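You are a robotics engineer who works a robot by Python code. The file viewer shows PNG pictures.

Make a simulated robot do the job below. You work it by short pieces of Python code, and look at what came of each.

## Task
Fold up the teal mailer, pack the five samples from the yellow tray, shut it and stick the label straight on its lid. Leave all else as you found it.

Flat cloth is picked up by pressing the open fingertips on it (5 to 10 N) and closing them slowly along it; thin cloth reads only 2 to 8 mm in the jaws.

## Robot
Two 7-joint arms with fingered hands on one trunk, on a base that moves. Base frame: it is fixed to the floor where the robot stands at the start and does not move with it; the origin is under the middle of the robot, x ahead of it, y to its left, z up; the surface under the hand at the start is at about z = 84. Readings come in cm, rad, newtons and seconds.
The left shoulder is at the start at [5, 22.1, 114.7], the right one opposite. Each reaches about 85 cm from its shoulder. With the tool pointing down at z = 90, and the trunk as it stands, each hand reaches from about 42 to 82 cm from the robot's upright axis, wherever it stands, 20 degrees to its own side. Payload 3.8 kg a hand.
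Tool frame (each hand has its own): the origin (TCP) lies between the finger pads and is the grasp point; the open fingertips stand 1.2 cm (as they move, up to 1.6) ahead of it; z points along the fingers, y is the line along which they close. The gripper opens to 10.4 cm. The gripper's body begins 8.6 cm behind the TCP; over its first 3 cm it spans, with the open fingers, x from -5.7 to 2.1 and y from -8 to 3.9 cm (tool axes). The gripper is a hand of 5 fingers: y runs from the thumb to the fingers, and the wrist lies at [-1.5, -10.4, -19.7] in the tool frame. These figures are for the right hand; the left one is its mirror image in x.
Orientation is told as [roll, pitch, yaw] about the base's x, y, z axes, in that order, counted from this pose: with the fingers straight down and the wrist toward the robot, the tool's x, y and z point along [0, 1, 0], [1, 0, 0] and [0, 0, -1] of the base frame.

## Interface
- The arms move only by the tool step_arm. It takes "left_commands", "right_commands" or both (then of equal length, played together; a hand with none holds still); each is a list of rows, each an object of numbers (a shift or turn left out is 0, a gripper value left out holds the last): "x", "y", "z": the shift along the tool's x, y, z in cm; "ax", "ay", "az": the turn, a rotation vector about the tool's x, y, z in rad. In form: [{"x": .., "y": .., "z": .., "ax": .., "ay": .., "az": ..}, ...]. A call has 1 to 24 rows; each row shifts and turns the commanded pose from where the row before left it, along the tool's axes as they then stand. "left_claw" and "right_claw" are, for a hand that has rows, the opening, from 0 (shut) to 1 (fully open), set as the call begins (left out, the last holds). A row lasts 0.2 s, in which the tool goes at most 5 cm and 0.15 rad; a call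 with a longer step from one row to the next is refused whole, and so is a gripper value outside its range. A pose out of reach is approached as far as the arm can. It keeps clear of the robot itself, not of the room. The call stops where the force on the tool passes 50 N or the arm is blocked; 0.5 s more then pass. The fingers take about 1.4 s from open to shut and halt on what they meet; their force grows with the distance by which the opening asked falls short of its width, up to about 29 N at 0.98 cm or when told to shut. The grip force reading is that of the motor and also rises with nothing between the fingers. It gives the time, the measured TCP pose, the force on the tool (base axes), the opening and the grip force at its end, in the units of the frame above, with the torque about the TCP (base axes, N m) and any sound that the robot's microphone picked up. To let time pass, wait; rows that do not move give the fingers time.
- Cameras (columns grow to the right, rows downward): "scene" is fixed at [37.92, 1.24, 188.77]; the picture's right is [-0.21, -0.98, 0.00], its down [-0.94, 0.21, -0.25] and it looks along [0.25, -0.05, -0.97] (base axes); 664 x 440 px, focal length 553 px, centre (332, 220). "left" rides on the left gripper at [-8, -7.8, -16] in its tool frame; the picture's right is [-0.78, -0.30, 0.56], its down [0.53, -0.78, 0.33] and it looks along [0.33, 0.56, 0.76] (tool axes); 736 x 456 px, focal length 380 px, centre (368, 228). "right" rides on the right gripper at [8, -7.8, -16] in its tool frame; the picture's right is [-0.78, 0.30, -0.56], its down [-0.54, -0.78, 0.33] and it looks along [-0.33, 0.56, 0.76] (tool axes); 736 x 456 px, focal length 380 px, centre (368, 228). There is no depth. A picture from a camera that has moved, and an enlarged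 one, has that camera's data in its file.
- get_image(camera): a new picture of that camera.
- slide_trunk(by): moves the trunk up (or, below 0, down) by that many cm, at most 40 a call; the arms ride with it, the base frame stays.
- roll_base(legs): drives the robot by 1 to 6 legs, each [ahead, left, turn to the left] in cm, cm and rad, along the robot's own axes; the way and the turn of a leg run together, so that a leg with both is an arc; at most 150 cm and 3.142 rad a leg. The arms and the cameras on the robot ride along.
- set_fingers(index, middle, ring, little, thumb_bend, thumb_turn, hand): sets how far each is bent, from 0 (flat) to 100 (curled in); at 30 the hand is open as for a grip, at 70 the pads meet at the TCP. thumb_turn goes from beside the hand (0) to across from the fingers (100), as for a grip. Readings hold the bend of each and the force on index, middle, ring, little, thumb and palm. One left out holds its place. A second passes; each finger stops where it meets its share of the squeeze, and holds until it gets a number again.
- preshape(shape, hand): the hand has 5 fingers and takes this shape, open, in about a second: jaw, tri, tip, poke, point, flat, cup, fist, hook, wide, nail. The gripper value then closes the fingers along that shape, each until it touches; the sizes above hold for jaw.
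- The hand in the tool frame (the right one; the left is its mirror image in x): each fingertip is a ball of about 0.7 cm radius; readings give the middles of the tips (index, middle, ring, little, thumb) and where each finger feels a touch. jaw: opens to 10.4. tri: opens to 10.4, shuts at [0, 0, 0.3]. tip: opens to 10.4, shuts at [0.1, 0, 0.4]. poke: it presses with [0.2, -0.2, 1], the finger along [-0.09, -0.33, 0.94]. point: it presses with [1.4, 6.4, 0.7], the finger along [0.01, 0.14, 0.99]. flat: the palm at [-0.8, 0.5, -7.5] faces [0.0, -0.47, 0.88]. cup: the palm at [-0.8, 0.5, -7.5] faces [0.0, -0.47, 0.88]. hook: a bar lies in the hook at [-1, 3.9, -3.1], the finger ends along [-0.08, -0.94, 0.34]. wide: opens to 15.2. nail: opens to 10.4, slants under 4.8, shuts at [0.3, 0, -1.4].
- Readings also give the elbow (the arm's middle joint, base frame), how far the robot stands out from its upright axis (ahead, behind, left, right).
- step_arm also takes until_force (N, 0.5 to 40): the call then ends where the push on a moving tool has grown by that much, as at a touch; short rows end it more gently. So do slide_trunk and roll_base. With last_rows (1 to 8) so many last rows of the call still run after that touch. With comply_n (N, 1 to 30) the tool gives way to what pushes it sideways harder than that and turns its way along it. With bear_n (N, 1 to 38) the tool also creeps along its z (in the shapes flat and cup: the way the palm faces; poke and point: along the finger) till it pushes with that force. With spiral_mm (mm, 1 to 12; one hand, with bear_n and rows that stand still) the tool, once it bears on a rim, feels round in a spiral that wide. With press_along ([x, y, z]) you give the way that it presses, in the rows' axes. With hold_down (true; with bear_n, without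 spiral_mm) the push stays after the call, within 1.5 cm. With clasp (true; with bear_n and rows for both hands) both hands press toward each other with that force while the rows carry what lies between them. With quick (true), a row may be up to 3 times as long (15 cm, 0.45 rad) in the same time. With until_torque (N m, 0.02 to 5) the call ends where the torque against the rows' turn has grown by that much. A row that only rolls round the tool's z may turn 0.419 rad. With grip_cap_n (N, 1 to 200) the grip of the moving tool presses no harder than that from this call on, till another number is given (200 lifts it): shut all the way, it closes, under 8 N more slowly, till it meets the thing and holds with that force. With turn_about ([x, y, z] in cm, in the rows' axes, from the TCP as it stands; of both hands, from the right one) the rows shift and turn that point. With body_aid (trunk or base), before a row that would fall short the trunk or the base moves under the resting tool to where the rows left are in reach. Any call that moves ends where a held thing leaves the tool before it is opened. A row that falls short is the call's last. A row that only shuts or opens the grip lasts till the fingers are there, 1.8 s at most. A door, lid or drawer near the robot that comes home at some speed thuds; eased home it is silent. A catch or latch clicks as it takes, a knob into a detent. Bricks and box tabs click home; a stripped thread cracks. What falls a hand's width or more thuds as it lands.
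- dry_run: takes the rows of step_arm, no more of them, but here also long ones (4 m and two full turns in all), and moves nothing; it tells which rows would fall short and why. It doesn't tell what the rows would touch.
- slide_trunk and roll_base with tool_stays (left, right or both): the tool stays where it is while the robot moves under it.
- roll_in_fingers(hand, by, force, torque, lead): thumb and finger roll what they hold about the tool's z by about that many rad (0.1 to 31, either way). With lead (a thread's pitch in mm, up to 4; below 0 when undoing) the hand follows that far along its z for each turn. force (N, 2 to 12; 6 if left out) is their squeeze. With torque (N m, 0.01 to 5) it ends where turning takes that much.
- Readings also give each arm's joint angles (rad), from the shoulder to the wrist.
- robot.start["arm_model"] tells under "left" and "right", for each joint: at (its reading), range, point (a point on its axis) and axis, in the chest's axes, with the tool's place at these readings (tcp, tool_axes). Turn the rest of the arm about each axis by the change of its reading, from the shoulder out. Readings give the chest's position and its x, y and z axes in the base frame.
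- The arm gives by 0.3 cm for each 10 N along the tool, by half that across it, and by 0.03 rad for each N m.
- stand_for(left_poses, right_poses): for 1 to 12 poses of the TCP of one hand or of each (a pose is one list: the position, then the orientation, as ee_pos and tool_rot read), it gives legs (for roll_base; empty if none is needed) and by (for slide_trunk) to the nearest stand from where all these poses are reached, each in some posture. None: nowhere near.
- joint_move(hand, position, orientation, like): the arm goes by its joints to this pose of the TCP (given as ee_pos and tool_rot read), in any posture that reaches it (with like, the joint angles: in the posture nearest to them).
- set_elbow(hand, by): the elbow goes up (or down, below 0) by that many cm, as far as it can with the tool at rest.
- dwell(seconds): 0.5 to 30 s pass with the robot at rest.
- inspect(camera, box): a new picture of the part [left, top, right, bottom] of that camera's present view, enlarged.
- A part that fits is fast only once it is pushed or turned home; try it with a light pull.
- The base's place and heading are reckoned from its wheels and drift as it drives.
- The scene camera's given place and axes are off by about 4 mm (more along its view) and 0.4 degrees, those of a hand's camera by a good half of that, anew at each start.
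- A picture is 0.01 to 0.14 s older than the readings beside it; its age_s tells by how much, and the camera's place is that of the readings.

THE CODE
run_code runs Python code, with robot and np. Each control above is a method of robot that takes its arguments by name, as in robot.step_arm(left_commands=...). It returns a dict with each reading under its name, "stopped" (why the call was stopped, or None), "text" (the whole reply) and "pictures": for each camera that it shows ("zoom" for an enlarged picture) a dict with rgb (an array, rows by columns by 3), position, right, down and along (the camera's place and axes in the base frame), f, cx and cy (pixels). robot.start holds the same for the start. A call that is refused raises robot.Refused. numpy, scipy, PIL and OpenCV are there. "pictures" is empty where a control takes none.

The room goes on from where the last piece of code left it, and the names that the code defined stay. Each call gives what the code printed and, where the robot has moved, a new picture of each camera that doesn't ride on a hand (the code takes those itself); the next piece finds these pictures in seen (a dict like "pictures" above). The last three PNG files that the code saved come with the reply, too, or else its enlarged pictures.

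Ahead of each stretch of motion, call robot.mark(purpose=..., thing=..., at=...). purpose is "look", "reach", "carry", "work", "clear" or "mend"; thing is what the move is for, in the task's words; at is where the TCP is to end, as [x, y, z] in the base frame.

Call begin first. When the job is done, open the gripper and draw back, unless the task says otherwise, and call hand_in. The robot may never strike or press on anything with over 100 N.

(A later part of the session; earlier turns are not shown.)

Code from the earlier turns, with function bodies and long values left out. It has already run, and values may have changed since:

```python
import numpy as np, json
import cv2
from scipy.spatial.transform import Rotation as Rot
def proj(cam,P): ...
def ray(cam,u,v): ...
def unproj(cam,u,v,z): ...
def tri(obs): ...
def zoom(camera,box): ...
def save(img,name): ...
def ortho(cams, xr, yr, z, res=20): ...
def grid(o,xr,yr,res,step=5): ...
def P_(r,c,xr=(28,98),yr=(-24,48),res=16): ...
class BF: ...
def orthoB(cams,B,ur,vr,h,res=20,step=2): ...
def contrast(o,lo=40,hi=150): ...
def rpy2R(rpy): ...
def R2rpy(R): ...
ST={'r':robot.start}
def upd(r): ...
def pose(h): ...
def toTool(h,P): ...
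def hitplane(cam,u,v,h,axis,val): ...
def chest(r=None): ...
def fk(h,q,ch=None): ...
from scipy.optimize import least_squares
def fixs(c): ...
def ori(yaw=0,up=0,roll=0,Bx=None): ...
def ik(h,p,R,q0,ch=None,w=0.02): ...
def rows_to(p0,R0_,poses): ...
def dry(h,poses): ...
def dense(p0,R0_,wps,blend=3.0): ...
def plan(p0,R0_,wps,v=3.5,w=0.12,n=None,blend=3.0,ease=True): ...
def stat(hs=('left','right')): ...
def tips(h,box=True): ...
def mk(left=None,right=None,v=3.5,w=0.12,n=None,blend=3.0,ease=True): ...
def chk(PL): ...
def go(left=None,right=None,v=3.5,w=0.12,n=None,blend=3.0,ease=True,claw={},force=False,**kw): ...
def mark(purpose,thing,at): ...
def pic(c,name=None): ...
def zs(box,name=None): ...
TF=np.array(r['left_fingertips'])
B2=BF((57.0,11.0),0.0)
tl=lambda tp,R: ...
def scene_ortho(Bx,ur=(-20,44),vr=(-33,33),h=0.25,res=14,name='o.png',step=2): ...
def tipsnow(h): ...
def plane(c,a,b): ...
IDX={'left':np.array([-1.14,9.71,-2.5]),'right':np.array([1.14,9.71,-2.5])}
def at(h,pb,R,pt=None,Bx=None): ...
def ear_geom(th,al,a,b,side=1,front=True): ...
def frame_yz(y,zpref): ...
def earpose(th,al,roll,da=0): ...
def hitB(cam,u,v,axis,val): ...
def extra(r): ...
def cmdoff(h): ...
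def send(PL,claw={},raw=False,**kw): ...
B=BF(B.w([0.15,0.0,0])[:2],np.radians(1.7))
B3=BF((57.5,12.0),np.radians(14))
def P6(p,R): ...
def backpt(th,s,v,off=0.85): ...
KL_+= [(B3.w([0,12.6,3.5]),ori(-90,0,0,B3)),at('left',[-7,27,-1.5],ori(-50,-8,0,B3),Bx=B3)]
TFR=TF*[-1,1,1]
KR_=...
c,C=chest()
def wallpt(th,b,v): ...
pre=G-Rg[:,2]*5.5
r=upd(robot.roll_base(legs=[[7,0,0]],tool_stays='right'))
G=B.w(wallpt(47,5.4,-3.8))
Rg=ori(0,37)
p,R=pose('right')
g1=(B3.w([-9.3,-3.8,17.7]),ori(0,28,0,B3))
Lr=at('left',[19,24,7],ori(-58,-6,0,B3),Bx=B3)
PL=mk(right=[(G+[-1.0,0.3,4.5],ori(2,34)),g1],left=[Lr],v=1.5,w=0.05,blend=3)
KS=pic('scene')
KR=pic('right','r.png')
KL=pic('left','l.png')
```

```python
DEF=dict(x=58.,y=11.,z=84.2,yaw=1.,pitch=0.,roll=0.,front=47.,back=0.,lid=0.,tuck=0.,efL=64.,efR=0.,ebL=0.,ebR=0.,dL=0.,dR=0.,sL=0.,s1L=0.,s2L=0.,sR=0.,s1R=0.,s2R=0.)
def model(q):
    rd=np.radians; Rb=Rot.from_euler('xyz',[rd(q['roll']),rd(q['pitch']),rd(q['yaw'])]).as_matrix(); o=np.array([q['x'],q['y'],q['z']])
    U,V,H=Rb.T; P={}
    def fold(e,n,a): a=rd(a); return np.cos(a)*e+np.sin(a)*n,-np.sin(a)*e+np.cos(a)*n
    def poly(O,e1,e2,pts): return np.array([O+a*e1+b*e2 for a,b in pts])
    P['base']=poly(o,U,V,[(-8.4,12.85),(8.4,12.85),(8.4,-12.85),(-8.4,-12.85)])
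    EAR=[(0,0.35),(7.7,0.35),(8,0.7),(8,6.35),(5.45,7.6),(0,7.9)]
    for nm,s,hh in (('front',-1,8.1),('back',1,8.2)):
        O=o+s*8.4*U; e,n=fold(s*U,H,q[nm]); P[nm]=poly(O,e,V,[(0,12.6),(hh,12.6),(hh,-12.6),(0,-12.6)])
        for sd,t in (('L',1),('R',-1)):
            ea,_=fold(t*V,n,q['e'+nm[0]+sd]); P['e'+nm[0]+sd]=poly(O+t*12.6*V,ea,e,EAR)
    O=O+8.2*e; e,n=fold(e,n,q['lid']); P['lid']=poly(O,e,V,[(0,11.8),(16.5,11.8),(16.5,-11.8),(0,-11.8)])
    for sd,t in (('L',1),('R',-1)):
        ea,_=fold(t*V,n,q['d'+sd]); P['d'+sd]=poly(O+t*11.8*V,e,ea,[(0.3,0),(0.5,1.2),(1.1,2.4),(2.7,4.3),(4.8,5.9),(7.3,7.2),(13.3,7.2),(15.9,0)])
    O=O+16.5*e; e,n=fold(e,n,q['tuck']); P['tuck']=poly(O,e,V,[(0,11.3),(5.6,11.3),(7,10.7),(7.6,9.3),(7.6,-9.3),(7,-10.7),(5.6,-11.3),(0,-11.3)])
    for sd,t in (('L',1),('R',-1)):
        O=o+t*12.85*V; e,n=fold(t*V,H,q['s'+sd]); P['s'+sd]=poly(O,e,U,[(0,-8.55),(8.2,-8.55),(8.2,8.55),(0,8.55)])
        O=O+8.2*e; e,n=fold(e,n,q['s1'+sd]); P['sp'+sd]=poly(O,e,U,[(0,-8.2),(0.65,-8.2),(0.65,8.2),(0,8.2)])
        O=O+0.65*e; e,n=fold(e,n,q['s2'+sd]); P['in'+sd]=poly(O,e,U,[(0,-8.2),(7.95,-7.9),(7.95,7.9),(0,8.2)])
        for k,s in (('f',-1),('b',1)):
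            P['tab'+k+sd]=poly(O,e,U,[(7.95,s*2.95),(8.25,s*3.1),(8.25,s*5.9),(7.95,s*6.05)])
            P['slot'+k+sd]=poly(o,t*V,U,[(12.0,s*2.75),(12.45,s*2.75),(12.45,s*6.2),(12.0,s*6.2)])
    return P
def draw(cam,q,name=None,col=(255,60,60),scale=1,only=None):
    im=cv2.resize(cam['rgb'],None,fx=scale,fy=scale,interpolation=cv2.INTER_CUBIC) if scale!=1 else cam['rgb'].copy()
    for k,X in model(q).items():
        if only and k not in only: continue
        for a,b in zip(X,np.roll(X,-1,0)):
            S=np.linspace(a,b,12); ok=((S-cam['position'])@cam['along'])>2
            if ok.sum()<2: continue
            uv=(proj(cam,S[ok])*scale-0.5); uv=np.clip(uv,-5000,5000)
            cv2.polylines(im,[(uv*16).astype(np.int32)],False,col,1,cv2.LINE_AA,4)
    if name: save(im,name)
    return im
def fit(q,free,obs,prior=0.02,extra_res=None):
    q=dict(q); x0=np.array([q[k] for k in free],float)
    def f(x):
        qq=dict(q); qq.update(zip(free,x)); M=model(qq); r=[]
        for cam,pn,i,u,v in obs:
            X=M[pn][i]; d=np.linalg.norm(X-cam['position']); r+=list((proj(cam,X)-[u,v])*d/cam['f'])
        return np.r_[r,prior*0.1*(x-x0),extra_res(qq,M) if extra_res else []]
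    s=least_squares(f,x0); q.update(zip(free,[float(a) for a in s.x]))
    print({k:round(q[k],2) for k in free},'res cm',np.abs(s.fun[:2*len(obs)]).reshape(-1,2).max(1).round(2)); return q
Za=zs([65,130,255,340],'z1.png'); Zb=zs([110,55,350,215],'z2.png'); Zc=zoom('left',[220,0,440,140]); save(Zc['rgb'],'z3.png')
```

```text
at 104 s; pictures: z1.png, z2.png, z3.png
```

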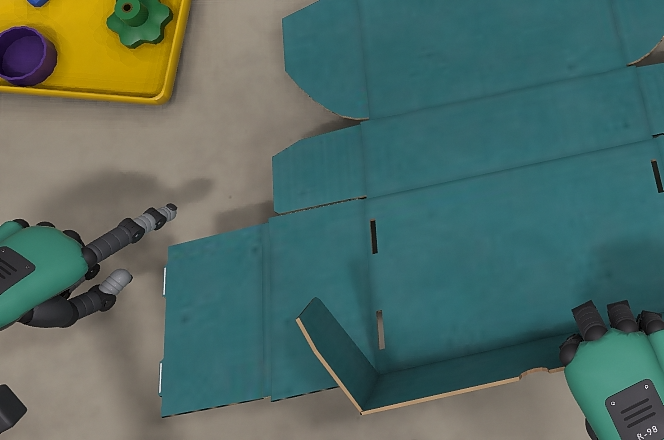

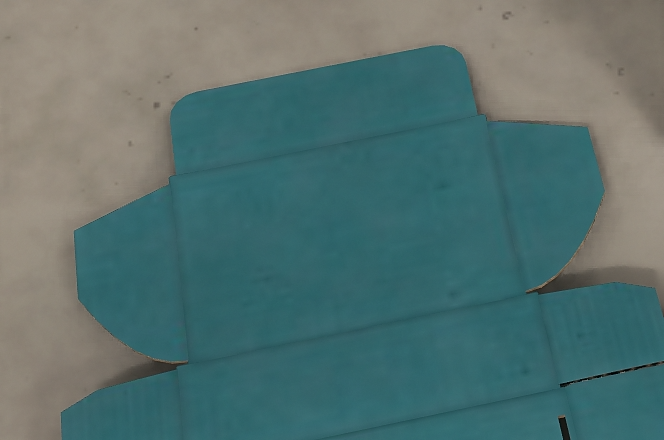

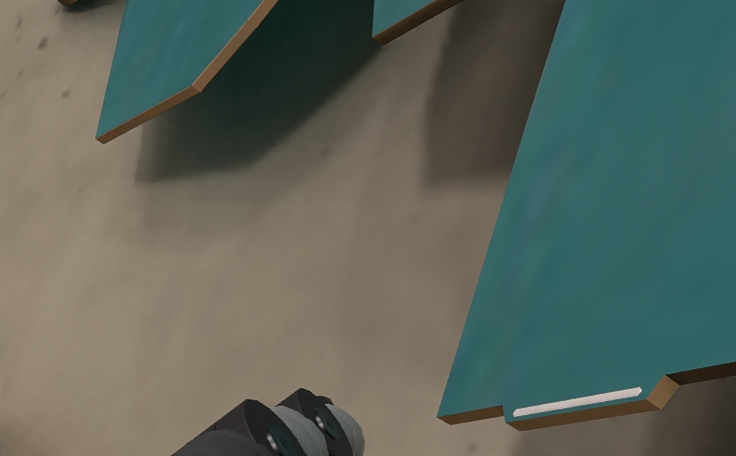

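```python
obs=[(Zb,'dL',6,75,231),(Zb,'dL',5,78,298),(Zb,'dR',6,588,126),(Zb,'dR',5,604,191),(Zb,'lid',1,170,177),(Zb,'lid',2,485,115),
(Za,'inL',2,169,246),(Za,'inL',1,162,416),(Za,'front',1,362,412),(Za,'efL',3,297,319),(Za,'ebL',3,273,156),
(Zc,'dL',6,99,140),(Zc,'dL',5,196,89),(Zc,'ebL',3,377,41),(Zc,'inL',2,441,420),
(KS,'inR',2,405,179),(KS,'inR',1,429,250),(KR,'front',1,78,26)]
q=dict(DEF,x=59,y=10,z=94,pitch=16)
q=fit(q,['x','y','z','yaw','pitch','roll','front','back','lid','tuck','efL','sL','sR'],obs,extra_res=lambda qq,M:[3*(M['tuck'][3,2]-84.2),3*(M['tuck'][4,2]-84.2)])
M=model(q); print(M['dL'].round(1)); print(M['inL'].round(1)); print(M['ebL'].round(1)); print(M['tuck'][[3,4]].round(1)); print(M['inR'].round(1))
draw(KS,q,'o.png',scale=2); draw(KL,q,'l.png')
```

```text
{'x': 59.48, 'y': 9.96, 'z': 94.0, 'yaw': 0.3, 'pitch': 19.27, 'roll': 0.16, 'front': 46.0, 'back': 8.17, 'lid': -2.84, 'tuck': 2.72, 'efL': 66.44, 'sL': 1.17, 'sR': 1.5} res cm [0.02 0.05 0.05 0.12 0.02 0.11 0.12 0.01 0.04 0.04 0.14 0.08 0.08 0.06
 0.07 0.21 0.16 0.06]
[[75.7 21.8 89.6]
 [75.9 23.  89.6]
 [76.5 24.2 89.4]
 [78.  26.2 89. ]
 [80.  27.8 88.5]
 [82.5 29.1 87.9]
 [88.3 29.1 86.5]
 [90.8 21.9 85.9]]
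[[51.7 31.6 96.9]
 [52.  39.6 97. ]
 [66.9 39.6 91.8]
 [67.2 31.7 91.5]]
[[67.7 22.6 91.2]
 [67.7 30.3 91.2]
 [68.  30.6 91.2]
 [73.6 30.6 90.1]
 [74.8 28.1 89.8]
 [75.1 22.6 89.7]]
[[98.9 19.5 84.2]
 [99.   0.9 84.2]]
[[ 51.9 -11.8  96.9]
 [ 52.3 -19.7  96.9]
 [ 67.2 -19.6  91.7]
 [ 67.4 -11.7  91.5]]
at 104 s; pictures: o.png, l.png
```

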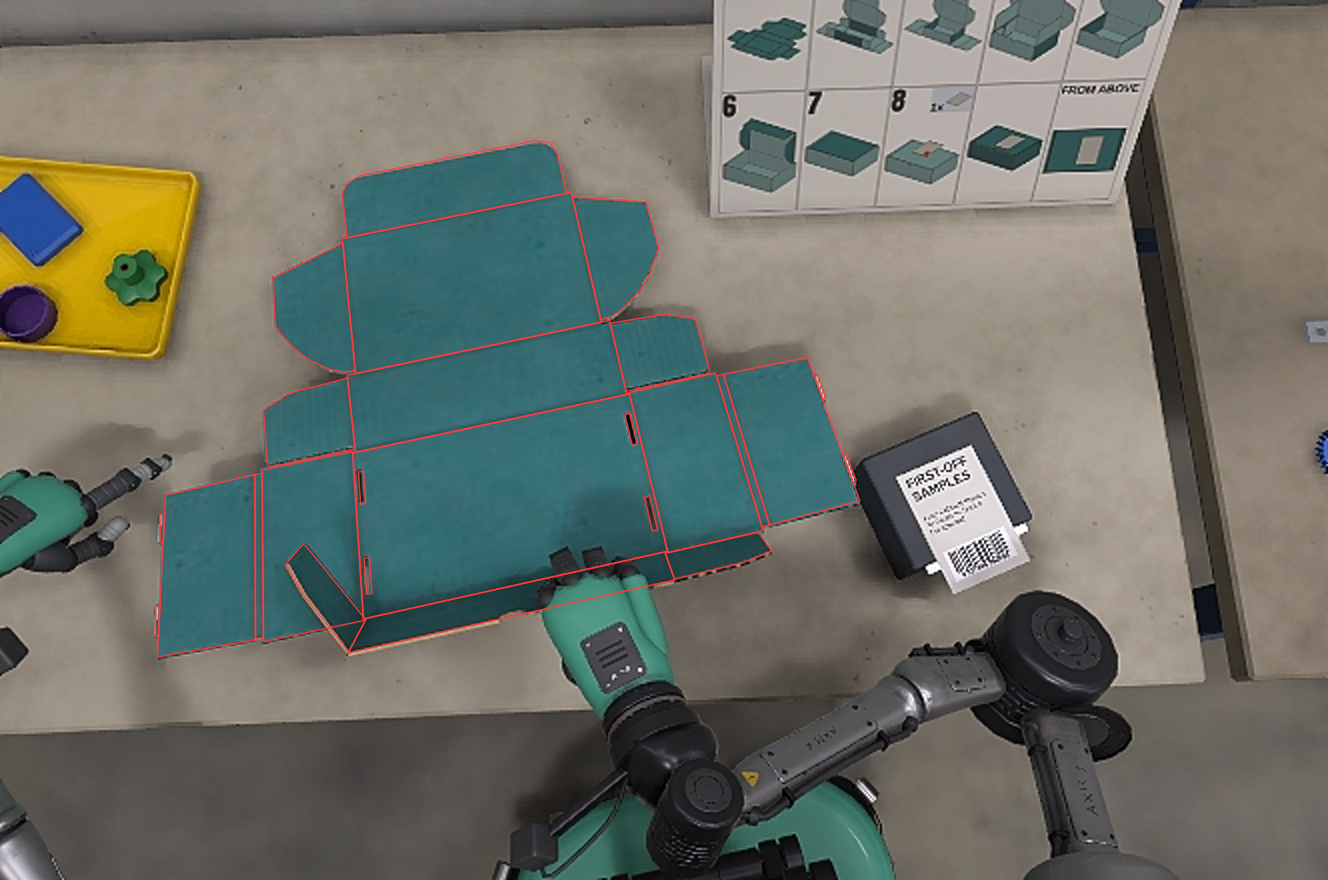

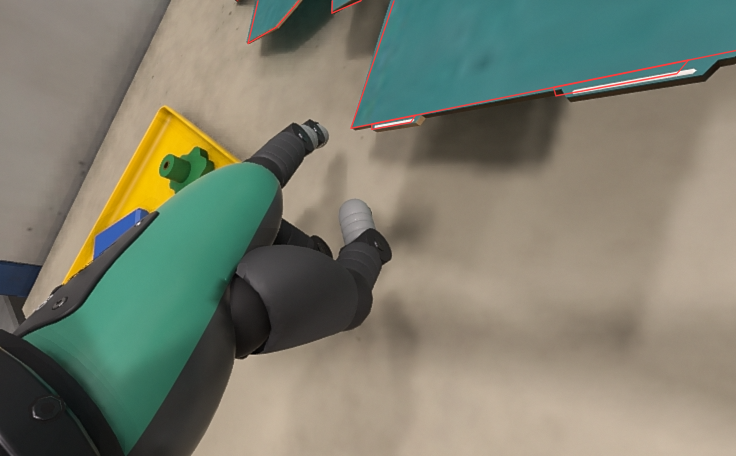

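```python
for nm,a,b in [('thtip',(121,279),(354,216)),('IP',(106,297),(360,262)),('MCP',(68,309),(325,300)),('base',(35,313),(262,312)),('idxMCP',(88,256),(262,172))]:
    P,e=tri([(Za,*a),(KL,*b)]); print(nm,toTool('left',P).round(1),np.round(e,2))
def caps_hand(h,shape='point',open_=1.0,tipsT=None):
    # left-hand coordinates
    C=[((-0.2,-5.5,-13.2),(-0.6,0.6,-8.2),1.7,'palm'),((1.6,-5.5,-13.4),(1.6,0.8,-8.3),1.9,'palm'),((3.4,-5.5,-13.2),(4.2,0.6,-8.2),1.6,'palm'),
       ((1.5,-7.2,-15.3),(1.5,-10.4,-19.7),3.4,'wrist'),((-8,-8.3,-16.8),(-8,-8.3,-16.8),2.2,'cam'),((-8,-8.3,-16.8),(0,-8,-16.5),0.9,'cam')]
    X=[-0.8,1.05,2.7,4.3]
    def chain(pts,rs,nm): return [(pts[i],pts[i+1],rs[i],nm) for i in range(len(pts)-1)]
    if shape=='point':
        C+=chain([(-0.9,1.6,-7.3),(-1.05,5.6,-4.9),(-1.19,9.6,-2.55)],[0.9,0.75],'index')
        for x in X[1:]: C+=chain([(x,1.6,-7.3),(x,2.6,-3.0),(x,0.0,-3.2),(x,-0.8,-5.6)],[0.95,0.9,0.75],'fist')
        C+=chain([(-1.0,-4.0,-10.5),(-2.6,-1.6,-6.3),(-3.0,1.2,-4.0),(-1.8,3.1,-2.7)],[1.7,1.1,0.75],'thumb')
    elif shape=='flat':
        for x,t in zip(X,TF[:4]): C+=chain([(x,1.6,-7.3),tuple(t)],[0.8],'finger')
        C+=chain([(-1.0,-4.0,-10.5),(-3.2,0,-7.2),tuple(TF[4])],[1.7,0.9],'thumb')
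    else:
        y=0.7+5.2*open_
        for x,dz in zip([-0.6,1.1,2.75,4.3],[0.3,0.4,0,-1.6]):
            C+=chain([(x,1.6,-7.3),(x,2.6+1.8*open_,-3.7+dz*0.5),(x,y*0.88+0.3*(1-open_),-1.6+dz),(x,y,dz)],[0.95,0.85,0.72],'finger')
        C+=chain([(-0.6,-4.0,-10.3),(0,-2.9-1.2*open_,-5.4),(0,-0.9-4.8*open_,-2.0),(0,-0.8-5.15*open_,0.2)],[1.7,1.1,0.75],'thumb')
    m=np.array([1 if h=='left' else -1,1,1.])
    return [(np.array(a)*m,np.array(b)*m,r,n) for a,b,r,n in C]
def spheres(h,p,R,**k):
    S=[];rr=[];nm=[]
    for a,b,r,n in caps_hand(h,**k):
        m=max(2,int(np.linalg.norm(b-a)/0.5)+1)
        for s in np.linspace(a,b,m): S.append(s); rr.append(r); nm.append(n)
    return np.array(S)@R.T+p,np.array(rr),np.array(nm)
def dist_poly(S,X):
    n=np.cross(X[1]-X[0],X[2]-X[1]); n/=np.linalg.norm(n); d=(S-X[0])@n; Pp=S-np.outer(d,n)
    ins=np.ones(len(S),bool); de=np.full(len(S),1e9)
    for a,b in zip(X,np.roll(X,-1,0)):
        ins&=(np.cross(b-a,Pp-a)@n)>=0; t=np.clip((S-a)@(b-a)/((b-a)@(b-a)),0,1); de=np.minimum(de,np.linalg.norm(S-(a+np.outer(t,b-a)),axis=1))
    return np.where(ins,np.abs(d),de)
def clear(h,p,R,q,lim=0.8,**k):
    S,rr,nm=spheres(h,p,R,**k); out={}
    D={pn:dist_poly(S,X)-rr-0.14 for pn,X in model(q).items() if not pn.startswith(('slot','tab'))}
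    ontab=S[:,0]>43.1+0.167*(S[:,1]-19.2)-rr; D['table']=np.where(ontab,S[:,2]-rr-84.05,99)
    for pn,d in D.items():
        for n in set(nm):
            m=d[nm==n].min()
            if m<lim: out[n+'-'+pn]=round(float(m),1)
    return out
def chest_after(ahead,left,turn):
    c,C=chest(); x,y,hd=ST['r']['robot x, y, heading']; Q=Rot.from_euler('z',turn).as_matrix(); o=np.array([x,y,0])
    return Q@(c-o)+o+Rot.from_euler('z',hd).as_matrix()@[ahead,left,0],Q@C
IDX['left']=np.array([-1.19,9.6,-2.55]); IDX['right']=np.array([1.19,9.6,-2.55])
B4=BF((55.5,10.3),np.radians(0.5))
BK=[(12,14,15,-60,-5),(25,14,15,-64,-3),(45,14,15,-72,0),(65,14,14.5,-82,0),(85,13.5,14,-92,0),(100,11,12,-98,0),(110,7,10.3,-100,0),(125,6.8,9.5,-97,-5),(145,6.6,9,-92,-12),(165,6.5,9,-90,-20)]
ch=chest_after(1.5,0,-0.17); qq=ST['r']['left_joint angles']
for th,s,v,yaw,up in BK:
    k=at('left',backpt(th,s,v),ori(yaw,up,0,B4),Bx=B4); qq,e=ik('left',*k,qq,ch)
    m=dict(DEF,x=B4.c[0],y=B4.c[1],yaw=0.5,back=th)
    print(th,round(e,1),qq.round(2),clear('left',*k,m))
```

```text
thtip [-1.7  3.1 -2.5] [0. 0.]
IP [-0.9  1.2 -1.6] [0.22 0.22]
MCP [-0.5 -1.2 -4.5] [0.28 0.28]
base [-0.8 -2.6 -8.4] [0.17 0.17]
idxMCP [-1.   3.2 -7.9] [0.08 0.08]
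12 0.0 [ 0.98  0.73 -0.22  0.88  1.16 -1.51 -1.15] {'index-dL': -0.7}
25 0.0 [ 1.02  0.74 -0.21  0.86  1.2  -1.58 -1.21] {'index-dL': -0.7}
45 0.0 [ 1.08  0.77 -0.19  0.85  1.26 -1.71 -1.32] {'index-dL': -0.9}
65 0.0 [ 1.11  0.79 -0.2   0.9   1.3  -1.85 -1.4 ] {'index-dL': -0.8}
85 0.0 [ 1.05  0.82 -0.19  1.02  1.39 -1.96 -1.45] {'index-dL': -0.1}
100 0.0 [ 0.92  0.82 -0.16  1.16  1.44 -1.96 -1.47] {'index-lid': -0.0, 'index-dL': -0.0}
110 0.0 [ 0.85  0.79 -0.18  1.17  1.42 -1.9  -1.52] {'index-back': -0.0, 'thumb-ebL': 0.3, 'index-ebL': 0.8, 'index-lid': 0.5, 'index-dL': 0.7}
125 0.0 [ 0.72  0.83 -0.14  1.38  1.41 -1.86 -1.37] {'index-back': -0.0, 'thumb-ebL': 0.5, 'index-lid': 0.7}
145 0.0 [ 0.58  0.88 -0.09  1.6   1.35 -1.82 -1.2 ] {'index-back': -0.0}
165 0.0 [ 0.54  0.91 -0.13  1.72  1.26 -1.82 -1.09] {'index-back': -0.0}
at 104 s; pictures: none, as the robot has not moved
```

```python
_ch=caps_hand
def caps_hand(h,shape='point',open_=1.0):
    C=_ch(h,shape,open_)
    if shape=='point':
        m=np.array([1 if h=='left' else -1,1,1.]); C=[c for c in C if c[3]!='thumb']
        pts=[(-0.8,-4.0,-10.5),(-0.6,-1.3,-4.8),(-0.9,1.2,-1.7),(-1.7,3.1,-2.55)]
        C+=[(np.array(pts[i])*m,np.array(pts[i+1])*m,r,'thumb') for i,r in enumerate([1.7,1.0,0.8])]
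    return C
mark('reach','teal mailer',at('left',backpt(12,14,15),ori(-60,-5,0,B4),Bx=B4)[0])
r=upd(robot.roll_base(legs=[[1.5,0,-0.17]],tool_stays='both')); extra(r); print(r['robot x, y, heading'],r['chest position']); stat()
p,R=pose('right')
g2=(p+[-3.3,0.3,-1.5],ori(3,29,0,B4))
q2=dict(q,x=q['x']-3.3,y=q['y']+0.3,z=q['z']-1.2,pitch=17.5)
Lw=[at('left',[19.5,22.5,2.6],ori(-56,-6,0,B4),Bx=B4),at('left',[22.0,15.0,1.8],ori(-60,-5,0,B4),Bx=B4)]
PL=mk(right=[g2],left=Lw,v=1.6,blend=3); print(chk(PL),len(PL['left']))
n=len(PL['left'])
for i,k in enumerate(PL['left']):
    f=(i+1)/n; print(i,clear('left',*k,{a:q[a]*(1-f)+q2[a]*f for a in q}))
```

```text
> right_touch: [[0.7, 0.21, 0.39], [-0.92, -0.2, 0.13], [-2.52, -0.51, -0.15], -, [0.11, -0.28, 0.29]]
[8.62, -0.1, -0.171] [9.3, -0.36, 115.27]
L tcp [63.73 47.67 89.56] box [ 0.73 38.46  5.56] rpy [  0.2   6.1 -44.1] F [-0.9, 0.2, 0.0] w 5.1 ff [0.0, 0.0, 0.0, 0.0, 0.0, 0.1] q [0.46, 1.04, 0.2, 1.24, 1.33, -1.56, -0.94]
R tcp [ 49.45   6.35 101.71] box [-14.77  -2.42  17.71] rpy [ -0.1 -28.   14.2] F [-0.1, -0.4, -0.8] w 0.01 ff [20.7, 3.8, 2.7, 0.1, 27.3, 0.0] q [1.14, 0.18, -1.25, 2.26, 0.08, -1.7, 1.09]
True 13
0 {}
1 {}
2 {}
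3 {}
4 {}
5 {}
6 {}
7 {}
8 {}
9 {}
10 {}
11 {'index-dL': 0.1, 'thumb-table': 0.7}
12 {'index-dL': -0.3, 'thumb-table': 0.6}
at 106 s; pictures: scene
```

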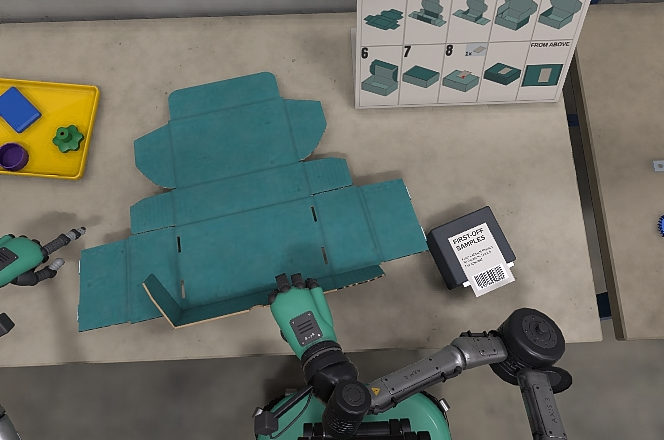

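```python
send(PL); stat(); KS=pic('scene'); KL=pic('left','l.png'); KR=pic('right')
Za=zs([65,110,315,340],'z1.png'); Zb=zs([110,55,350,215],'z2.png')
```

```text
> right_touch: [[0.66, 0.16, 0.44], [-0.96, -0.14, 0.27], [-2.6, -0.2, -0.04], [-4.12, -0.25, -1.18], [0.07, -0.34, 0.28]]
left n 13 err [ 0.01 -0.02 -0.07] 0.007
right n 13 err [-0.   -0.11  0.12] 0.006
L tcp [73.44 34.51 84.03] box [10.04 25.02  0.03] rpy [ -0.2   5.2 -59.2] F [-0.2, 0.1, 0.0] w 5.1 ff [0.1, 0.0, 0.1, 0.0, 0.1, 0.0] q [0.97, 0.72, -0.21, 0.88, 1.15, -1.51, -1.15]
R tcp [ 46.15   6.54 100.33] box [-18.07  -2.13  16.33] rpy [ -0.1 -29.3   3.7] F [0.7, 1.1, -1.0] w 0.01 ff [19.1, 4.1, 3.7, 1.8, 29.3, 0.0] q [1.12, 0.05, -1.39, 2.25, -0.12, -1.96, 1.22]
at 109 s; pictures: scene, l.png, z1.png, z2.png
```

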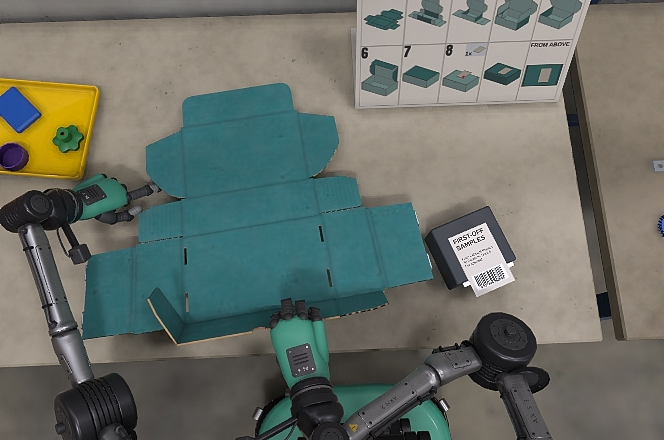

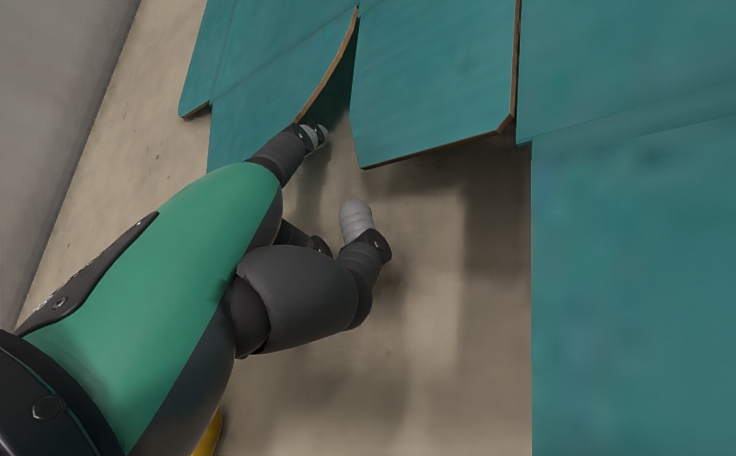

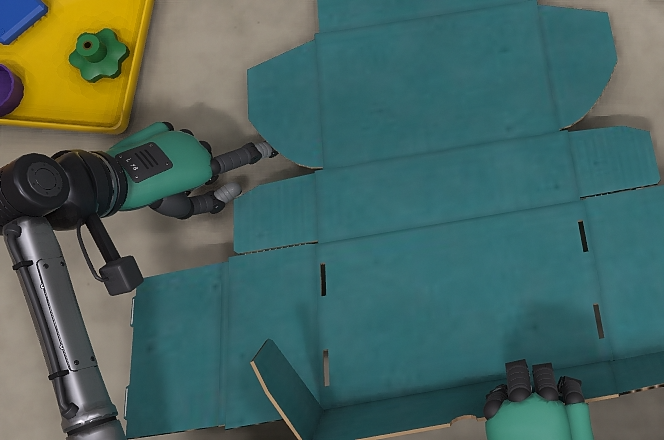

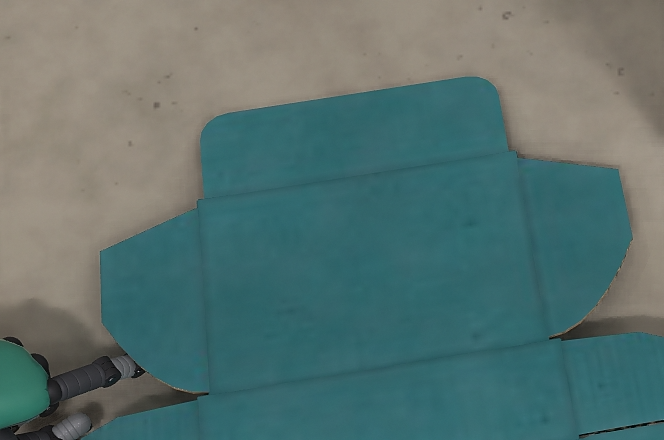

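```python
obs=[(Zb,'dL',6,100,252),(Zb,'dL',5,102,321),(Zb,'dR',6,618,169),(Zb,'dR',5,632,238),(Zb,'lid',1,198,200),(Zb,'lid',2,516,151),
(Za,'inL',2,138,278),(Za,'efL',3,252,361),(Za,'ebL',3,234,198),(KS,'inL',1,83,339),(KS,'front',1,176,344),
(KL,'ebL',3,363,168),(KL,'dL',5,209,105) ,(KL,'sL',2,516,145),
(KS,'inR',2,412,202),(KS,'inR',1,432,278)]
obs=[o for o in obs if not (o[0] is KL and o[1]=='dL')]
q=fit(q2,['x','y','z','yaw','pitch','roll','front','back','lid','tuck','efL','sL','sR'],obs,extra_res=lambda qq,M:[3*(M['tuck'][3,2]-84.2),3*(M['tuck'][4,2]-84.2)])
M=model(q); print(M['dL'].round(1)); print(M['tuck'][[3,4]].round(1)); print(M['inR'].round(1)); print(tips('left',False)[0])
draw(KL,q,'l.png'); draw(Za,q,'z1.png')
```

```text
{'x': 56.43, 'y': 9.94, 'z': 92.34, 'yaw': -2.62, 'pitch': 16.67, 'roll': 0.04, 'front': 49.27, 'back': 9.49, 'lid': -4.82, 'tuck': 2.37, 'efL': 66.14, 'sL': 2.19, 'sR': 2.79} res cm [0.04 0.04 0.08 0.1  0.02 0.04 0.07 0.01 0.28 0.08 0.06 0.16 0.21 0.18
 0.17]
[[73.4 21.  88.8]
 [73.7 22.2 88.8]
 [74.3 23.3 88.7]
 [76.  25.2 88.4]
 [78.1 26.7 87.9]
 [80.6 27.8 87.4]
 [86.5 27.6 86.1]
 [88.7 20.3 85.6]]
[[96.6 17.4 84.2]
 [95.8 -1.2 84.2]]
[[ 47.7 -11.4  95.1]
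 [ 47.7 -19.3  95.4]
 [ 62.9 -20.   90.8]
 [ 63.4 -12.1  90.4]]
[77.43299975 25.49296671 85.7115658 ]
at 109 s; pictures: l.png, z1.png
```

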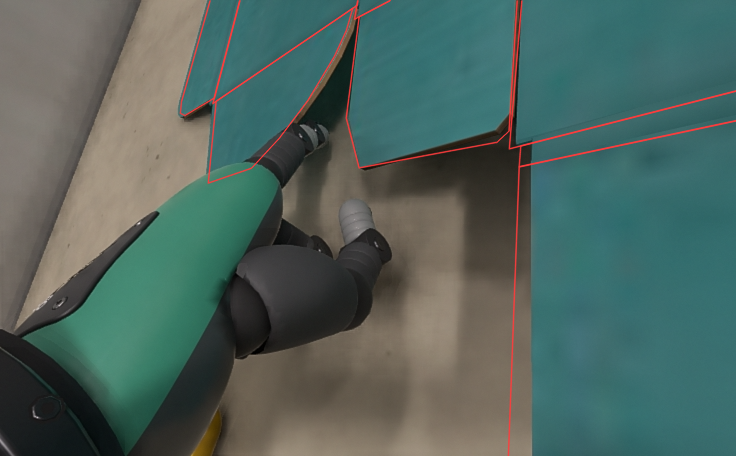

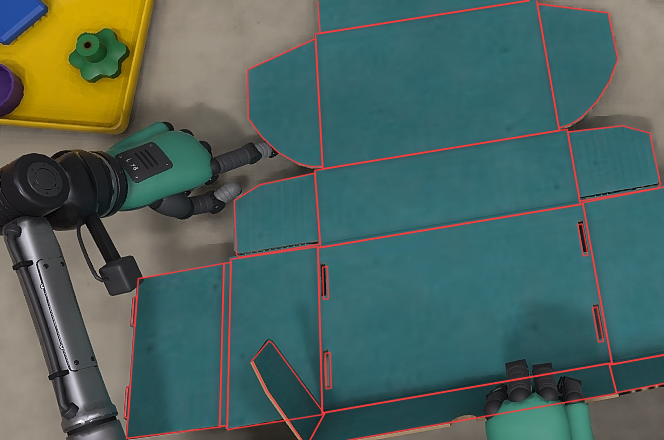

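```python
B=BF((55.5,10.0),np.radians(-2.6))
Lk=at('left',[22.2,14.0,1.7],ori(-58,-5))
G=B.w(wallpt(51,5.5,-3.8)+[0,0,0.1]); Rg=ori(3,38)
PR=plan(*pose('right'),[(G+[0.6,0,5],ori(4,35)),(G,Rg)],v=1.5,w=0.05); PLl=plan(*pose('left'),[Lk],v=0.9)
PR=[pose('right')]*2+PR
PL={'left':PLl+[Lk]*(len(PR)-len(PLl)),'right':PR}; print(chk(PL))
mark('carry','teal mailer',G)
send(PL); stat(); KS=pic('scene'); KL=pic('left','l.png'); KR=pic('right','r.png')
Za=zs([65,110,315,340],'z1.png')
```

```text
DRY: right hand would fall short: row 5, 6, 7, 8, 9, 10, 11, 12 (row 5: the arm would meet the robot's body; short by 1.4 cm and 0.017 rad; the last pose is in reach with the trunk moved by 5.0 cm; with body_aid the robot looks for a place from which the rows are in reach)
False
  > left_touch: [[-1.15, 8.65, -4.53], -, -, -, -]
  > right_touch: [[0.76, 0.09, 0.52], [-1.01, -0.09, 0.36], [-2.69, -0.39, 0.01], [-4.04, -0.47, -1.34], [0.0, -0.26, 0.3]]
  > right hand out of reach, approached as far as the arm can: row 5 (row 5: the arm would meet the robot's body; short by 1.3 cm and 0.017 rad)
left n 12 err [ 0.16 -0.09 -0.11] 0.006
right n 12 err [ 2.06 -0.37  9.94] 0.133
L tcp [74.71 32.   83.89] box [18.19 22.85 -0.11] rpy [  0.   5. -61.] F [-0.3, 0.4, -0.7] w 5.06 ff [0.4, 0.0, 0.0, 0.0, 0.0, 0.1] q [1.01, 0.67, -0.24, 0.84, 1.13, -1.5, -1.16]
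R tcp [45.54  6.37 98.51] box [-9.79 -4.08 14.51] rpy [  0.2 -30.7   2.5] F [-0.1, -1.4, 0.0] w 0.01 ff [21.0, 3.3, 3.1, 0.5, 28.0, 0.1] q [1.1, 0.07, -1.46, 2.26, -0.2, -1.96, 1.27]
at 110 s; pictures: scene, l.png, r.png, z1.png
```

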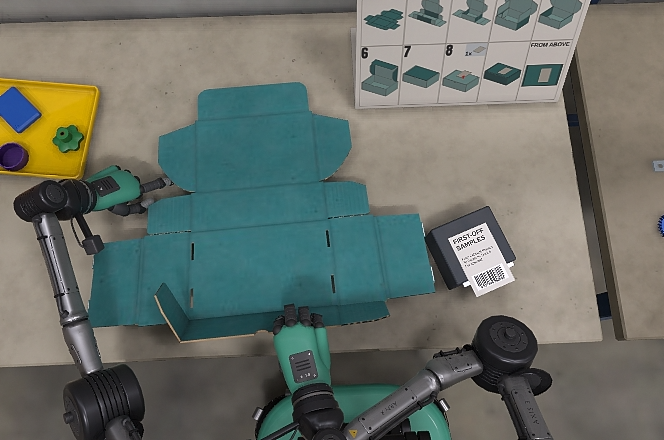

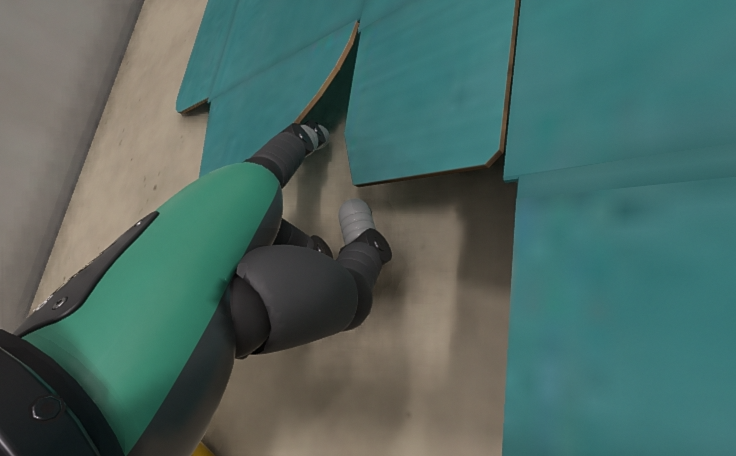

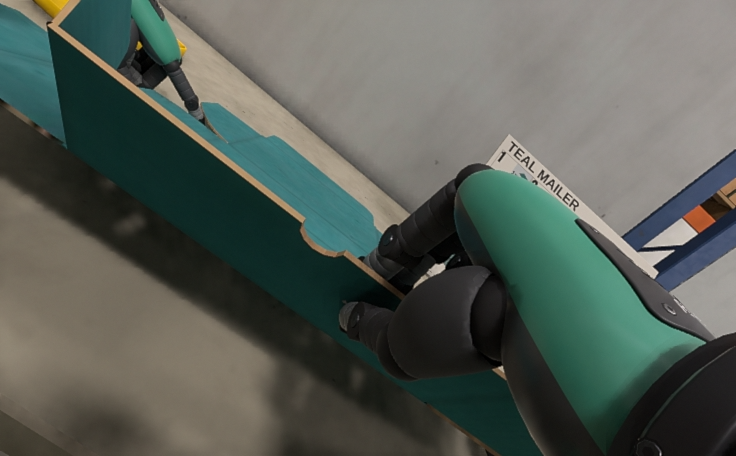

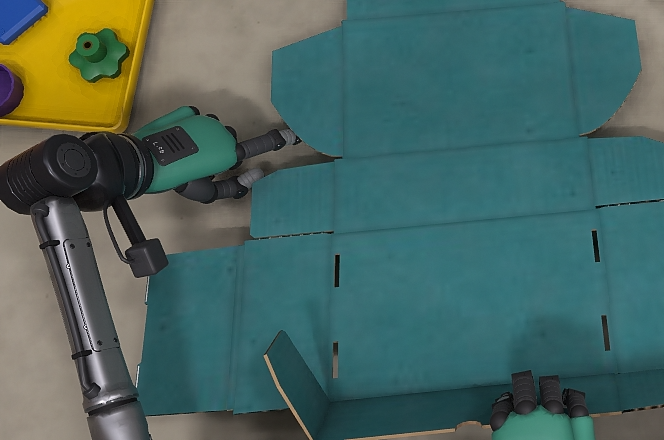

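```python
Zb=zs([130,55,370,215],'z2.png'); Zd=zs([400,190,550,310],'z3.png')
```

```text
at 110 s; pictures: z2.png, z3.png
```

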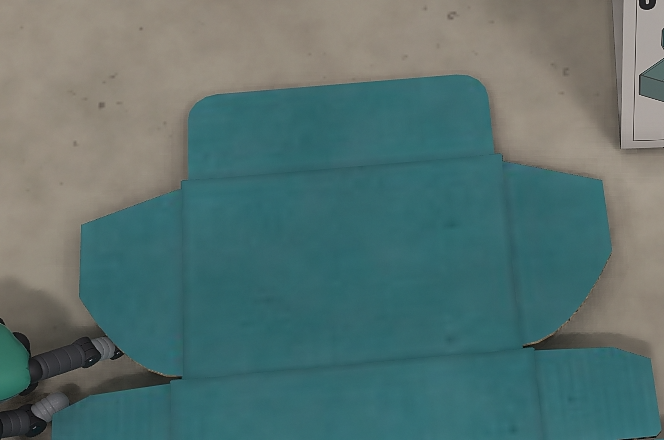

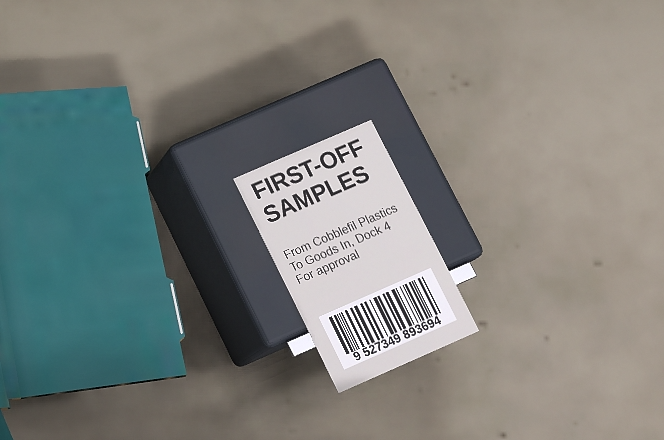

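```python
obs=[(Zb,'dL',6,81,225),(Zb,'dL',5,79,295),(Zb,'dR',6,602,180),(Zb,'dR',5,611,250),(Zb,'lid',1,182,181),(Zb,'lid',2,502,154),
(Za,'inL',1,137,415),(Za,'efL',3,265,355),(Za,'ebL',3,251,184),(KS,'front',1,180,341),
(KL,'ebL',3,355,184),(KL,'sL',2,503,181),(Zd,'inR',2,126,86),(Zd,'inR',1,186,375),(KR,'front',1,50,23)]
q=fit(q,['x','y','z','yaw','pitch','roll','front','back','lid','tuck','efL','sL','sR'],obs,extra_res=lambda qq,M:[3*(M['tuck'][4,2]-84.2)])
M=model(q); print(M['dL'].round(1)); print(M['tuck'][[3,4]].round(1)); print(M['inR'].round(1)); print(tips('left',False)[0])
d1=unproj(Zd,146,178,84.05); d2=unproj(Zd,238,367,84.05); print('dispenser foot',d1.round(1),d2.round(1))
for z in [91,92,93,94]: print(z,unproj(Zd,170,146,z).round(1),unproj(Zd,272,345,z).round(1),unproj(Zd,383,57,z).round(1),unproj(Zd,484,255,z).round(1))
p,R=pose('right')
for dx in [0,1.5]:
  for yaw,up in [(-8,30),(-8,22),(5,22),(-8,15),(5,15)]:
    Rg=ori(yaw,up,0,B2); print(dx,yaw,up,dry('right',[(np.array([44.5+dx,7,93]),Rg),(np.array([43.5+dx,7.5,88.7]),Rg)])[:110])
```

```text
{'x': 56.47, 'y': 9.1, 'z': 91.36, 'yaw': -6.26, 'pitch': 15.53, 'roll': 1.11, 'front': 45.95, 'back': 9.66, 'lid': -3.9, 'tuck': 1.42, 'efL': 67.21, 'sL': 0.11, 'sR': 1.39} res cm [0.05 0.16 0.06 0.1  0.05 0.07 0.14 0.06 0.15 0.13 0.17 0.11 0.05 0.07
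 0.07]
[[74.3 19.  88.4]
 [74.6 20.2 88.4]
 [75.3 21.3 88.4]
 [77.1 23.  88.1]
 [79.3 24.4 87.8]
 [81.9 25.4 87.4]
 [87.8 24.7 86.4]
 [89.5 17.3 85.8]]
[[97.3 13.9 84.5]
 [95.2 -4.6 84.2]]
[[ 46.2 -11.6  93.4]
 [ 45.6 -19.5  93.3]
 [ 60.8 -21.2  89.1]
 [ 61.9 -13.3  89. ]]
[78.42544033 22.83514839 85.46337158]
dispenser foot [ 56.9 -22.1  84. ] [ 46.2 -24.2  84. ]
91 [ 56.9 -22.2  91. ] [ 46.3 -24.4  91. ] [ 59.  -33.8  91. ] [ 48.3 -35.8  91. ]
92 [ 56.7 -21.9  92. ] [ 46.2 -24.2  92. ] [ 58.8 -33.4  92. ] [ 48.2 -35.4  92. ]
93 [ 56.5 -21.7  93. ] [ 46.1 -23.9  93. ] [ 58.6 -33.1  93. ] [ 48.1 -35.   93. ]
94 [ 56.3 -21.5  94. ] [ 46.  -23.7  94. ] [ 58.4 -32.7  94. ] [ 48.  -34.6  94. ]
0 -8 30 right hand would fall short: row 1, 2 (row 1: the arm would meet the robot's body; short by 5.6 cm and 0.175 r
0 -8 22 right hand would fall short: row 1, 2 (row 1: the arm would meet the robot's body; short by 5.6 cm and 0.244 r
0 5 22 every row is in reach
0 -8 15 every row is in reach
0 5 15 every row is in reach
1.5 -8 30 right hand would fall short: row 1, 2 (row 1: the arm would meet the robot's body; short by 5.5 cm and 0.175 r
1.5 -8 22 every row is in reach
1.5 5 22 every row is in reach
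1.5 -8 15 every row is in reach
1.5 5 15 every row is in reach
at 110 s; pictures: scene
```

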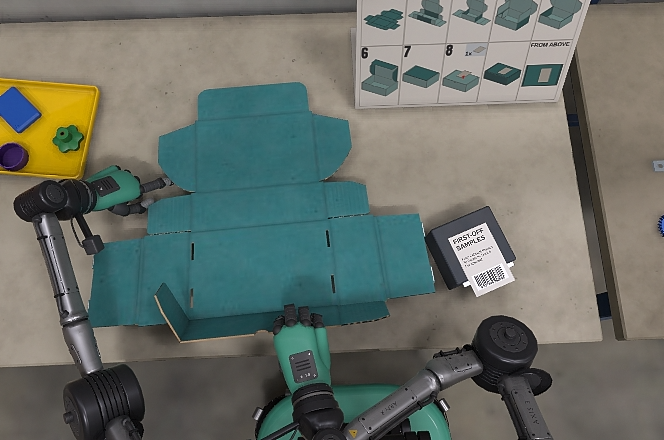

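```python
def wtip(h,P,R,pt=None): return (np.array(P,float)-R@(IDX[h] if pt is None else np.asarray(pt,float)),R)
Lw=[wtip('left',[78.7,22.4,87.0],ori(-59,8,0,B2)),wtip('left',[79.3,21.3,88.8],ori(-57,21,0,B2))]
Rw=[(np.array([45.3,7.0,95.0]),ori(5,24,0,B2)),(np.array([44.4,7.4,88.7]),ori(5,22,0,B2))]
PLl=plan(*pose('left'),Lw,v=1.2,w=0.09); PR=[pose('right')]*3+plan(*pose('right'),Rw,v=1.3,w=0.05)
PL={'left':PLl+[Lw[-1]]*(len(PR)-len(PLl)),'right':PR}
print(clear('left',*Lw[-1],q))
assert chk(PL)
send(PL); stat(); KS=pic('scene'); KL=pic('left','l.png'); KR=pic('right','r.png')
Za=zs([85,110,335,340],'z1.png')
```

```text
{'index-dL': 0.2, 'thumb-table': -0.1}
  > left_touch: [[-1.13, 9.8, -3.14], -, -, -, -]
  > right_touch: [[0.6, 0.27, 0.6], [-0.89, -0.24, 0.42], [-2.62, -0.79, -0.15], -, [0.01, -0.24, 0.21]]
left n 12 err [-0.07  0.06  0.24] 0.005
right n 12 err [ 0.01  0.09 -0.13] 0.007
L tcp [75.84 28.76 83.22] box [19.47 19.66 -0.78] rpy [  0.2 -21.2 -57. ] F [-0.8, 0.8, -1.5] w 5.06 ff [1.1, 0.1, 0.1, 0.0, 0.1, 0.1] q [0.78, 0.62, 0.05, 0.92, 1.41, -1.33, -1.31]
R tcp [44.41  7.49 88.57] box [-10.96  -3.01   4.57] rpy [ -0.3 -21.8   5.4] F [-0.2, -0.7, 2.0] w 0.01 ff [25.4, 2.5, 2.0, 0.0, 28.4, 0.0] q [0.98, 0.13, -1.57, 2.15, -0.18, -1.8, 1.35]
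at 114 s; pictures: scene, l.png, r.png, z1.png
```

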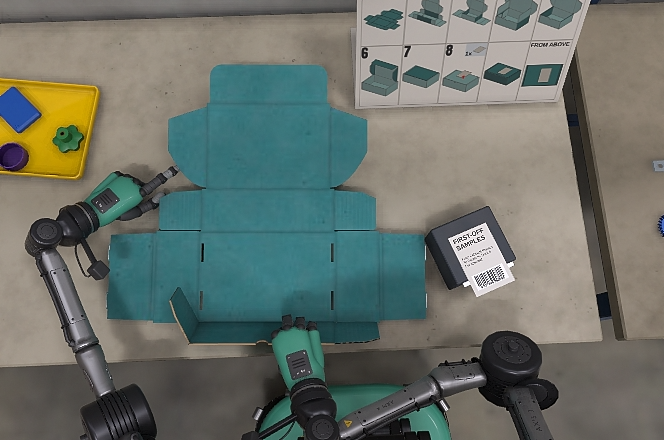

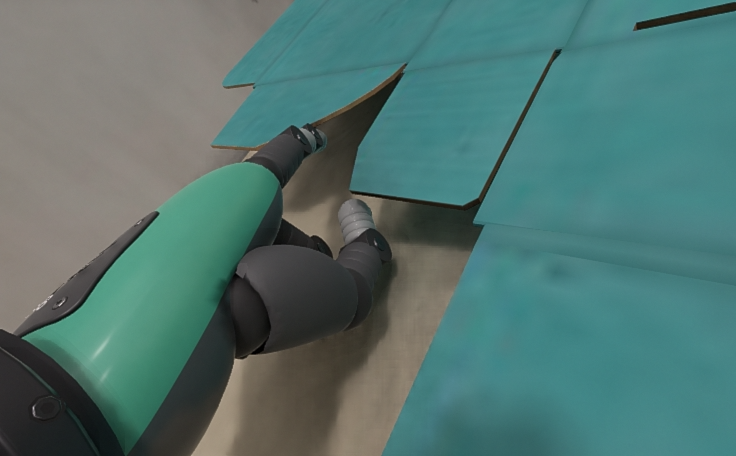

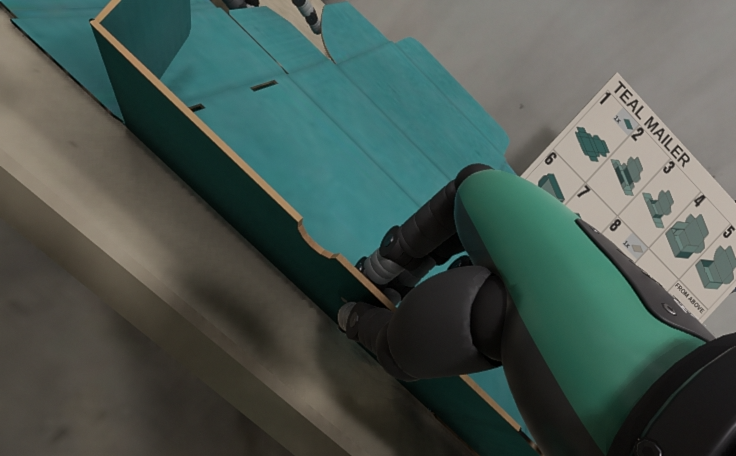

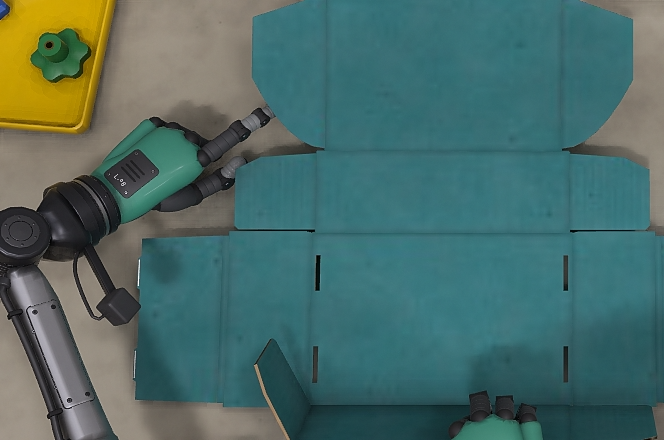

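```python
Zb=zs([150,50,390,210],'z2.png'); Zc=zoom('left',[200,50,420,200]); save(Zc['rgb'],'z3.png'); print(ST['r']['left_fingertips'][0])
```

```text
[-0.96, 9.6, -2.42]
at 114 s; pictures: z2.png, z3.png
```

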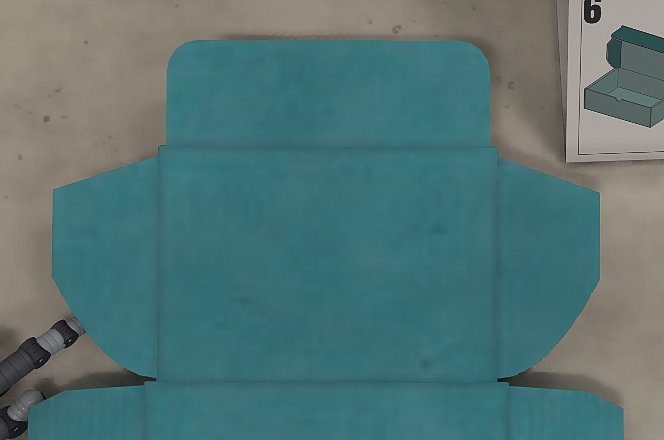

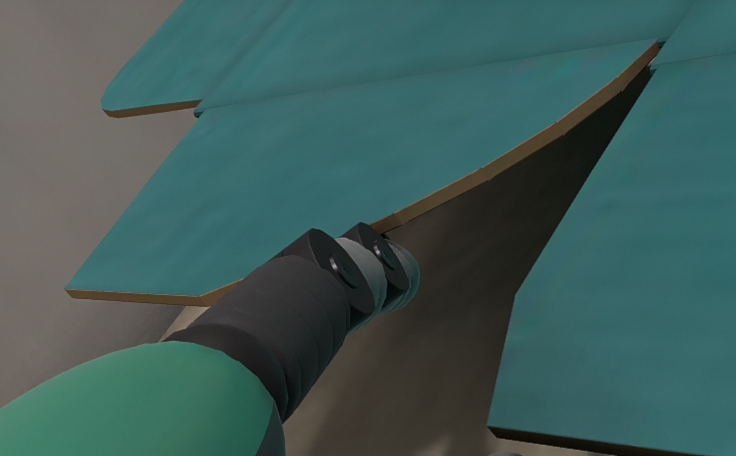

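```python
obs=[(Zb,'dL',6,53,190),(Zb,'dL',5,53,276),(Zb,'dR',6,599,193),(Zb,'dR',5,599,280),(Zb,'lid',1,160,146),(Zb,'lid',2,497,148),
(Za,'inL',1,136,400),(Za,'inL',2,143,239),(Za,'efL',3,255,364),(Za,'ebL',3,237,168),(KS,'front',1,190,342),
(Zc,'ebL',3,492,432),(Zc,'dL',6,68,293),(Zc,'dL',5,203,299),(KL,'sL',2,474,223),(KS,'inR',2,425,235),(KS,'inR',1,426,319),(KR,'front',1,92,23)]
q=fit(q,['x','y','z','yaw','pitch','roll','front','back','lid','tuck','efL','sL','sR','dL'],obs)
M=model(q); print(M['base'].round(1)); print(M['dL'].round(1)); print(M['tuck'][[3,4]].round(1)); print(M['inR'].round(1)); t=tips('left',False)[0]; print(t)
B=BF((q['x'],q['y']),np.radians(q['yaw'])); print(B.b(t).round(2)); print(B.b(M['dL']).round(1))
draw(Zc,q,'z1.png'); draw(Zb,q,'z2.png')
```

```text
{'x': 55.95, 'y': 8.88, 'z': 84.95, 'yaw': -12.33, 'pitch': -8.1, 'roll': 0.95, 'front': 67.68, 'back': 4.09, 'lid': 0.71, 'tuck': 1.42, 'efL': 65.22, 'sL': 0.05, 'sR': 4.56, 'dL': 4.78} res cm [0.01 0.07 0.08 0.09 0.07 0.02 0.03 0.06 0.1  0.18 0.13 0.03 0.14 0.06
 0.19 0.15 0.01 0.05]
[[50.5 23.2 84. ]
 [66.8 19.7 86.3]
 [61.4 -5.5 85.9]
 [45.1 -1.9 83.6]]
[[74.7 16.8 88.1]
 [75.1 18.  88.3]
 [75.9 19.  88.5]
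 [77.8 20.5 89.1]
 [80.1 21.7 89.7]
 [82.7 22.4 90.4]
 [88.4 21.2 91.7]
 [89.5 13.6 91.6]]
[[96.8  9.4 93.6]
 [92.8 -8.8 93.3]]
[[ 43.3 -10.6  84.1]
 [ 41.9 -18.4  84.7]
 [ 57.1 -21.7  86.9]
 [ 59.2 -14.   86.5]]
[79.43356158 21.46286535 88.94504507]
[20.26 17.31  4.95]
[[16.6 11.8  4.1]
 [16.8 13.   4.3]
 [17.3 14.2  4.5]
 [18.8 16.1  5.1]
 [20.9 17.7  5.7]
 [23.3 18.9  6.4]
 [29.1 18.9  7.7]
 [31.8 11.8  7.6]]
at 114 s; pictures: z1.png, z2.png
```

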